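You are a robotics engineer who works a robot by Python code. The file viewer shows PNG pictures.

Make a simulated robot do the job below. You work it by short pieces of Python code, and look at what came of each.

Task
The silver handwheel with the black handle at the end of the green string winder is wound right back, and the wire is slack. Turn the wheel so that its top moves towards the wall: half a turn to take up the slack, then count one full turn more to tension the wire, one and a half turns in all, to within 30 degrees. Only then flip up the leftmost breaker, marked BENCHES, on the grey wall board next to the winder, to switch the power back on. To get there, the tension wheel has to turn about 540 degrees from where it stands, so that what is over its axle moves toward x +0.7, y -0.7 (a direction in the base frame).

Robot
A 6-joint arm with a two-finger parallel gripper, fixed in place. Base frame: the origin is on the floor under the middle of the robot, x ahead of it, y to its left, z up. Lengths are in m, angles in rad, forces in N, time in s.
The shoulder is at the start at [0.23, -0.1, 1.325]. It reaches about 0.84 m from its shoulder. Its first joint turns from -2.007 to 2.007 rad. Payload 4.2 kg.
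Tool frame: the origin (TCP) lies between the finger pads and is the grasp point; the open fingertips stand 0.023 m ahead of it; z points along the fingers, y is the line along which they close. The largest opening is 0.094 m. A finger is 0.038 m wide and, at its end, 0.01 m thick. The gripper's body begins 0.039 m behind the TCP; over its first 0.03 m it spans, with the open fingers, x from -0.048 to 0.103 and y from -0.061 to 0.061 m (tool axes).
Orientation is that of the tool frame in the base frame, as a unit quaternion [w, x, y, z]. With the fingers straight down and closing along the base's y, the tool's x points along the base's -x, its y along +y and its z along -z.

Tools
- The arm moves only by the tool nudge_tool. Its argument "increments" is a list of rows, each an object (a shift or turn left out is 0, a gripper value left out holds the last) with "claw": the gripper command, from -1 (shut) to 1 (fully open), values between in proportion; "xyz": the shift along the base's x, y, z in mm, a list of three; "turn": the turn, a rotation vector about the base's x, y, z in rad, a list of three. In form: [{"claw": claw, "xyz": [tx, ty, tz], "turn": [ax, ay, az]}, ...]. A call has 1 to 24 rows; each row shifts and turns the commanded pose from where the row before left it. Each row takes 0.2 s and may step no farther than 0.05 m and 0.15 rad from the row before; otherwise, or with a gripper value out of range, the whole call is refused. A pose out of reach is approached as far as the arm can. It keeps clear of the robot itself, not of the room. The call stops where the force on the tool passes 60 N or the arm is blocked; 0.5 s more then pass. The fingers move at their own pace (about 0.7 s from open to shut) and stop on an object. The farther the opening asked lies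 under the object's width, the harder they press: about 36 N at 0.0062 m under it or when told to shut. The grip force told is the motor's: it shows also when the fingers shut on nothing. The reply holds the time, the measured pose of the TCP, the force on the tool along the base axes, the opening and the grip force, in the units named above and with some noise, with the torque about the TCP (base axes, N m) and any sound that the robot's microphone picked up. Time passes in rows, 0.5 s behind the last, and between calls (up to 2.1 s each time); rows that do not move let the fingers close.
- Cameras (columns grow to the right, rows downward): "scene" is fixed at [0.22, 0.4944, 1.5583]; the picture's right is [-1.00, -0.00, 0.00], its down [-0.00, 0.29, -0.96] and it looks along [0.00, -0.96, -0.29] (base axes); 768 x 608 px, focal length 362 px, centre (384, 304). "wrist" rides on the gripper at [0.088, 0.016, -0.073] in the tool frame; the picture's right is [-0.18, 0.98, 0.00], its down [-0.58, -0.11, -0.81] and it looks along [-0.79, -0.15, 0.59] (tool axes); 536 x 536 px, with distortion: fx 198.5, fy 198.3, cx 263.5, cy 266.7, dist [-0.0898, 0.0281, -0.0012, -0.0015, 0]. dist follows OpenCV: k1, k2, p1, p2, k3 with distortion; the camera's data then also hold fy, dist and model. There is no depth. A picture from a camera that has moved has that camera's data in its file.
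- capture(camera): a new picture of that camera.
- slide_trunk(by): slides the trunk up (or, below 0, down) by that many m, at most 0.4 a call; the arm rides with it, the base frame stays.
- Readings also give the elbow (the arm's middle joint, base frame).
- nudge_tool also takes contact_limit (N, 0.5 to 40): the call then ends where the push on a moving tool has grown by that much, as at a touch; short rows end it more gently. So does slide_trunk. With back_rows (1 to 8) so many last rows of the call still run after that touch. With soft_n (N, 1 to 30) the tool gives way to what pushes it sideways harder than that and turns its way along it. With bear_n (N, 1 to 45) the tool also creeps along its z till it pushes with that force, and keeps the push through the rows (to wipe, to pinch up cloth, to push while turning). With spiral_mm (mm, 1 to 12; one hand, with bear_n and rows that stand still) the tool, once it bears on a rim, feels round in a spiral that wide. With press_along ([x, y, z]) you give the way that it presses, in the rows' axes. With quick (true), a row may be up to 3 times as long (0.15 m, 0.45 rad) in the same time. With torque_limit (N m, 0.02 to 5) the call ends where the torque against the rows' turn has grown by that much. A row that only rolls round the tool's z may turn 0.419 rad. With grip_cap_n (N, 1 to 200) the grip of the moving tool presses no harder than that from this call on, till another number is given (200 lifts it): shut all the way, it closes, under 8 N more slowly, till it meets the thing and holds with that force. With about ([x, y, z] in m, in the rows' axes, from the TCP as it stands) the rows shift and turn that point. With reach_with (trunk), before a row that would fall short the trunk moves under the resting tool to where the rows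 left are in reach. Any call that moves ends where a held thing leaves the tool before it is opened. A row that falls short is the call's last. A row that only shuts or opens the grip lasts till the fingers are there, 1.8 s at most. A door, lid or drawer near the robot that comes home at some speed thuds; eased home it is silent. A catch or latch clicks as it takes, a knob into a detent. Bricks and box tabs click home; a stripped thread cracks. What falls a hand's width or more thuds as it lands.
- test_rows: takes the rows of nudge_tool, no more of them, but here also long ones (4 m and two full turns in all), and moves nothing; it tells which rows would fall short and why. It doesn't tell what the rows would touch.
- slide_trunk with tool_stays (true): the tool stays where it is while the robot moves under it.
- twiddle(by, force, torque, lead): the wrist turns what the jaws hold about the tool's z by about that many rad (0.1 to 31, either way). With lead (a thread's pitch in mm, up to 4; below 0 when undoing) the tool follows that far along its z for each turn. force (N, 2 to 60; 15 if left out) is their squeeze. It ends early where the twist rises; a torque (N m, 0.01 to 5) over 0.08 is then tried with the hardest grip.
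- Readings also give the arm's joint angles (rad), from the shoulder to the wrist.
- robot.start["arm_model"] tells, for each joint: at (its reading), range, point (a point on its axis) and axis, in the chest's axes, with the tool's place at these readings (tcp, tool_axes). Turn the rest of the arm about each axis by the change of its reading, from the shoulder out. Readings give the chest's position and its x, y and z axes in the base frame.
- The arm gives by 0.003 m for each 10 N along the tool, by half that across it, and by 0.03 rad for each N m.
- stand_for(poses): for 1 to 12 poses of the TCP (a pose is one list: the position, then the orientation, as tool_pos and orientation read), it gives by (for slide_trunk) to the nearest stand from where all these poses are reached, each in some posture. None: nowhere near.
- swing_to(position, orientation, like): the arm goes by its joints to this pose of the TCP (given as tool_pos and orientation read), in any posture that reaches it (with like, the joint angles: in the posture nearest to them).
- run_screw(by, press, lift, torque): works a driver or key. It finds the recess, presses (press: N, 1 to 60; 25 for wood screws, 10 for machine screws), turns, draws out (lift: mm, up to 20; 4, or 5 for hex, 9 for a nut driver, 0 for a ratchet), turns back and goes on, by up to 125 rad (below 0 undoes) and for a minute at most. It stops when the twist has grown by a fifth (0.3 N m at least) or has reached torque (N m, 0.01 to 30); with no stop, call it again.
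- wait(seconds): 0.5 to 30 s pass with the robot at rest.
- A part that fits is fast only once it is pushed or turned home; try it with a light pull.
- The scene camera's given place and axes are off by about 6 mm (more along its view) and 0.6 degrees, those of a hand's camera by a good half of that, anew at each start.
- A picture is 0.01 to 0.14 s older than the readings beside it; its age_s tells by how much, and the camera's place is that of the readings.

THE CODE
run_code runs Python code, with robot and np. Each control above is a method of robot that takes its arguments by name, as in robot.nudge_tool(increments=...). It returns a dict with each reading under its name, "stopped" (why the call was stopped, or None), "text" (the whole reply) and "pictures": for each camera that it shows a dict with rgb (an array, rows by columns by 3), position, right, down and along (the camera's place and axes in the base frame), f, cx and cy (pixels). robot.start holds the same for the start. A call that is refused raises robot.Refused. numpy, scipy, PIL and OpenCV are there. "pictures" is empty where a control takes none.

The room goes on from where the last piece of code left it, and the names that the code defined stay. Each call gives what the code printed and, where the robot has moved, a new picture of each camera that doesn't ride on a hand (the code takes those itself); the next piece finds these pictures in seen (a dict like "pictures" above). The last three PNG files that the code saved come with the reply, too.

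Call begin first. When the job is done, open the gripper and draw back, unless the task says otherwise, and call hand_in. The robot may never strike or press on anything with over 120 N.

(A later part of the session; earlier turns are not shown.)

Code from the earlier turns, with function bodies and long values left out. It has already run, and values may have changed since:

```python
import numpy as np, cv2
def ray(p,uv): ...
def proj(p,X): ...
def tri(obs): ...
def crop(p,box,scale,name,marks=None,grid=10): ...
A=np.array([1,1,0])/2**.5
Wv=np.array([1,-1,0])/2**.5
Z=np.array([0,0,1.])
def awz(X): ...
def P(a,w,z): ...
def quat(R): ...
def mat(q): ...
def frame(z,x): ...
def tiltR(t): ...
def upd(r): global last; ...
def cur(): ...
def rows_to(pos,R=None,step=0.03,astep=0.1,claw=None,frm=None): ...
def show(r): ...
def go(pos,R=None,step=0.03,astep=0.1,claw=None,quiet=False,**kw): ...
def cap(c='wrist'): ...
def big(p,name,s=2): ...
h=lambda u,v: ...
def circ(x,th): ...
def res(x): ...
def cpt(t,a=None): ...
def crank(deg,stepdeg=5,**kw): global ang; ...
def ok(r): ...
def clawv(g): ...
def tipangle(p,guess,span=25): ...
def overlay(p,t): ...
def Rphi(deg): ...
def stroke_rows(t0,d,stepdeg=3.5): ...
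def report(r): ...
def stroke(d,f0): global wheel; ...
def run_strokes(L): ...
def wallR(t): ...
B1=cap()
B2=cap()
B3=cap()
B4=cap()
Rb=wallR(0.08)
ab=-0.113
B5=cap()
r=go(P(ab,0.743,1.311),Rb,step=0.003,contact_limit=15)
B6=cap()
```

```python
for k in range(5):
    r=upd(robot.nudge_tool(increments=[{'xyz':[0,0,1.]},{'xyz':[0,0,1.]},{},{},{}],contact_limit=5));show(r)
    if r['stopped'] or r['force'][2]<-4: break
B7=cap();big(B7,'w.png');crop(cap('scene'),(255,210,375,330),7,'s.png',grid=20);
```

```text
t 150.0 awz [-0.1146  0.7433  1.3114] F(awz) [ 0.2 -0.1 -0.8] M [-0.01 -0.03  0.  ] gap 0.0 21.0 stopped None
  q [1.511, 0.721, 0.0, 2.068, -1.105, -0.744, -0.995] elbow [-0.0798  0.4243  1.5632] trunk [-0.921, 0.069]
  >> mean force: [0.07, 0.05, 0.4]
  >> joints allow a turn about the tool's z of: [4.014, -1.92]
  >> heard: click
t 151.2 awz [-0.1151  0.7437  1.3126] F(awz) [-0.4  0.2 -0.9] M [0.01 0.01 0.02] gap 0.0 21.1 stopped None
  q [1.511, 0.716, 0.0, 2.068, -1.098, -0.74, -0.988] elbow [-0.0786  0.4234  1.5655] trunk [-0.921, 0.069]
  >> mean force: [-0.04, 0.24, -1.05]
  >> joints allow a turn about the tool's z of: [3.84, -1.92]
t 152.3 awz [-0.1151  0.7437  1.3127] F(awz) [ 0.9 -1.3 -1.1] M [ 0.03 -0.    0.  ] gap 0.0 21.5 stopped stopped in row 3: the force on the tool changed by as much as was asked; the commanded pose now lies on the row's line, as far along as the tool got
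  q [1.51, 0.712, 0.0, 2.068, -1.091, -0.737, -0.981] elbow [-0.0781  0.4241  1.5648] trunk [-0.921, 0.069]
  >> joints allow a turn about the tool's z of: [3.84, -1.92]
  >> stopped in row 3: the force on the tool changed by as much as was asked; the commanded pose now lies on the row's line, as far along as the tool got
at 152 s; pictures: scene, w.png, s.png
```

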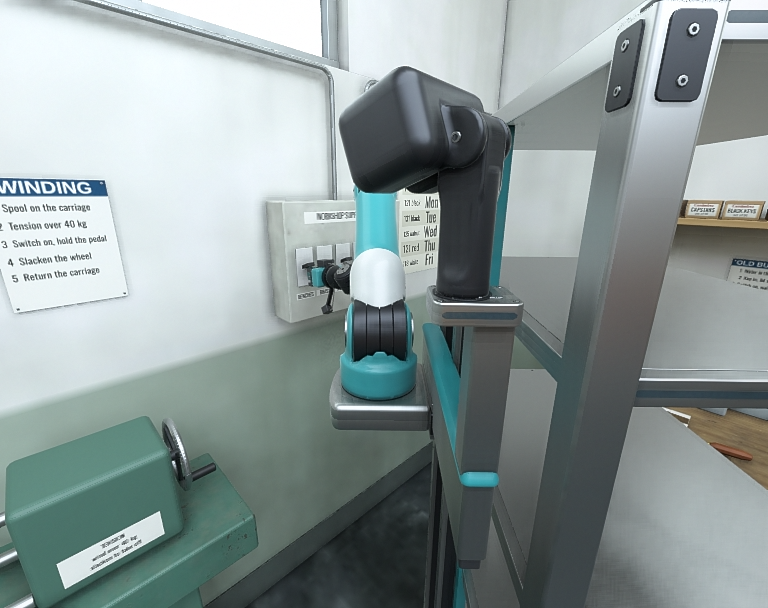

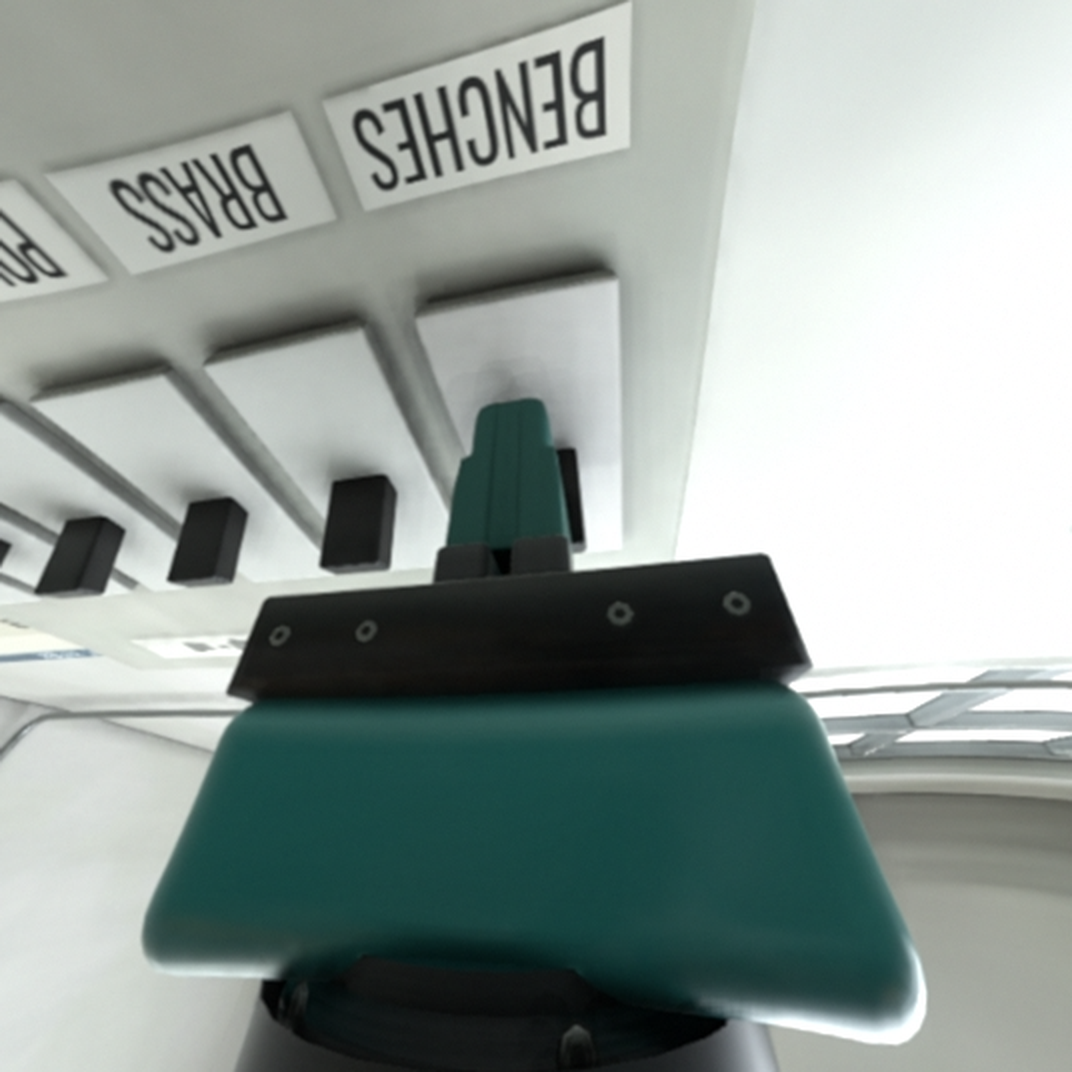

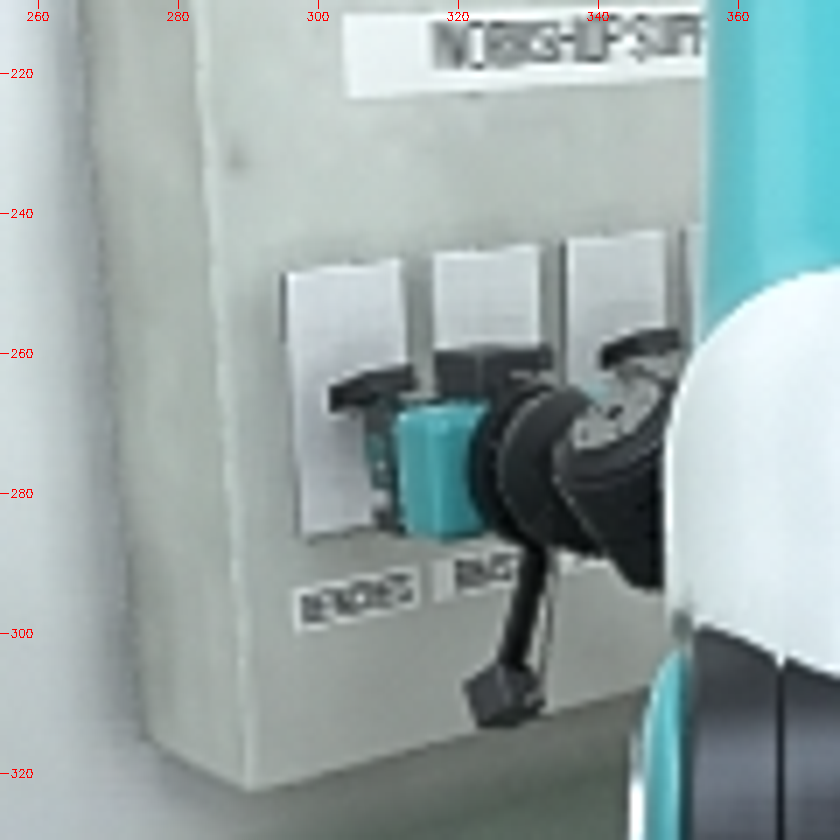

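```python
r=go(P(ab,0.738,1.304),Rb,step=0.004,contact_limit=8)
r=go(P(ab,0.705,1.304),Rb,step=0.008,contact_limit=8)
assert not r['stopped']
r=go(P(-0.135,0.68,1.37),wallR(0.7),step=0.015,astep=0.06,contact_limit=8)
r=upd(robot.nudge_tool(increments=[{'claw':1}],grip_cap_n=200))
robot.wait(seconds=2);B8=cap();big(B8,'w.png')
r=go(P(0.10,0.60,1.28),frame(-Z+0.3*Wv,-A-Wv));
r=go(P(0.20,0.60,1.20),tiltR(0.2));robot.wait(seconds=1)
p=cap();b=tipangle(p,540,30);print(b[:3])
crop(p,(120,20,420,290),3,'w2.png',marks=np.vstack([b[3],overlay(p,b[1])]),grid=0)
r=go(P(0.30,0.50,1.30),tiltR(0.1));robot.wait(seconds=1)
crop(cap('scene'),(255,190,415,330),6,'s.png',grid=0);
```

```text
t 153.4 awz [-0.1119  0.7377  1.3052] F(awz) [0.1 1.3 0.3] M [-0.01  0.   -0.03] gap 0.0 20.9 stopped None
  q [1.52, 0.735, 0.0, 2.091, -1.138, -0.75, -1.044] elbow [-0.0822  0.4263  1.5632] trunk [-0.921, 0.069]
  >> joints allow a turn about the tool's z of: [4.014, -1.92]
t 155.2 awz [-0.1133  0.7044  1.3037] F(awz) [0.4 0.5 0.1] M [ 0.   -0.03  0.02] gap 0.0 20.8 stopped None
  q [1.599, 0.738, 0.0, 2.192, -1.281, -0.71, -1.223] elbow [-0.0961  0.4129  1.5611] trunk [-0.921, 0.069]
  >> joints allow a turn about the tool's z of: [4.189, -1.745]
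t 158.5 awz [-0.1348  0.6792  1.3707] F(awz) [ 0.6 -0.2  0. ] M [-0.01 -0.05  0.  ] gap 0.0 21.1 stopped None
  q [1.522, 0.283, 0.0, 1.995, -0.548, 0.126, -0.456] elbow [0.0049 0.3348 1.6507] trunk [-0.921, 0.069]
  >> joints allow a turn about the tool's z of: [3.316, -2.443]
t 164.0 awz [0.1018 0.601  1.2792] F(awz) [ 0.1  0.3 -0.1] M [ 0.04 -0.01 -0.01] gap 0.094 0.0 stopped None
  q [0.749, 0.154, 0.0, 2.304, 0.014, 0.384, -0.775] elbow [0.0958 0.3224 1.6665] trunk [-0.921, 0.069]
  >> joints allow a turn about the tool's z of: [3.665, -2.094]
t 166.2 awz [0.1979 0.5993 1.1998] F(awz) [0.1 0.1 0.1] M [0.   0.   0.03] gap 0.094 0.1 stopped None
  q [0.642, 0.457, 0.0, 2.164, -0.227, 0.48, -1.319] elbow [0.1198 0.4203 1.6227] trunk [-0.921, 0.069]
  >> joints allow a turn about the tool's z of: [4.189, -1.571]
(np.float32(0.3069877), np.float64(541.0), -0.002)
t 168.8 awz [0.3004 0.4979 1.2993] F(awz) [ 1.1 -0.1  0.1] M [ 0.02 -0.02 -0.02] gap 0.094 0.2 stopped None
  q [0.185, 0.126, 0.0, 2.227, -0.108, 0.726, -0.895] elbow [0.138  0.3009 1.6689] trunk [-0.921, 0.069]
  >> joints allow a turn about the tool's z of: [3.84, -2.094]
at 170 s; pictures: scene, w.png, w2.png, s.png
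```

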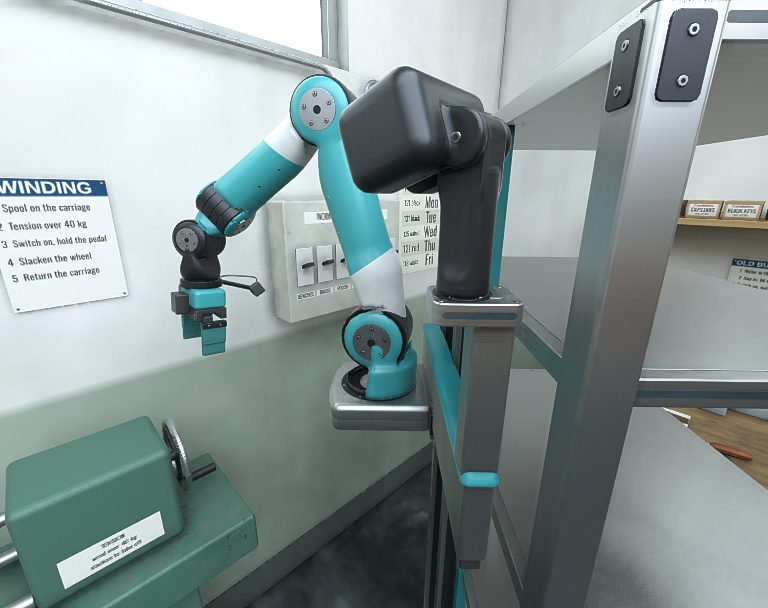

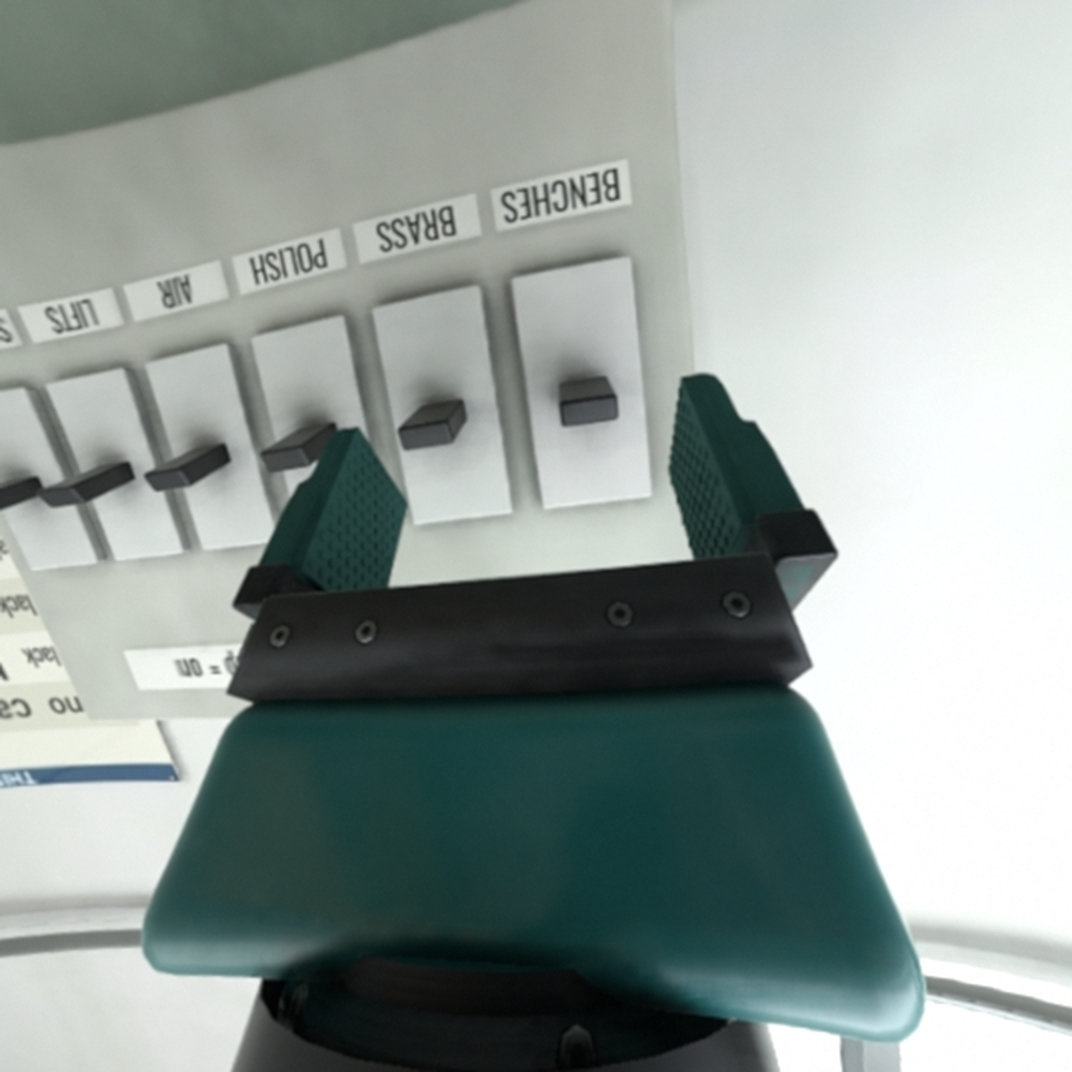

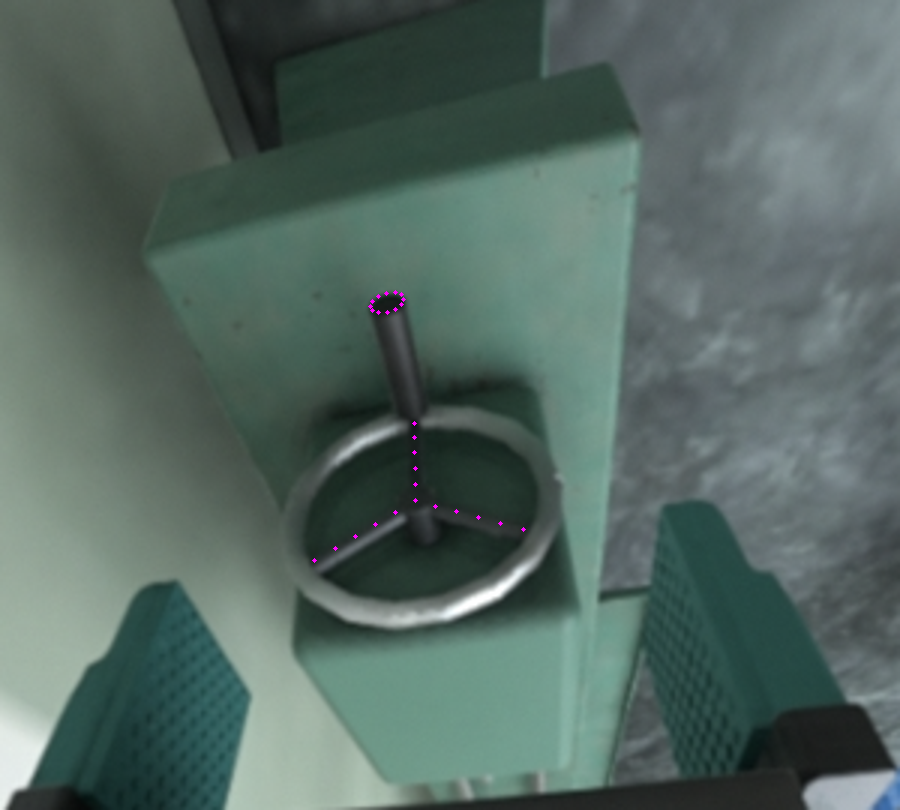

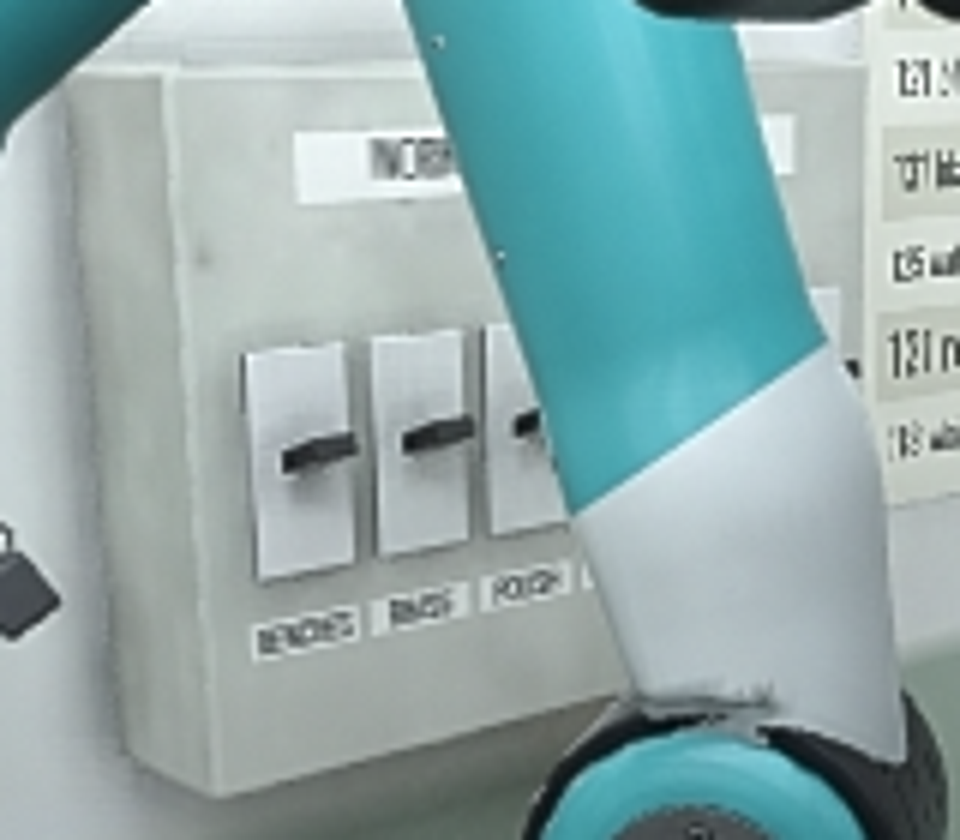

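Request:
hand_in()

```text
Handed in.
```

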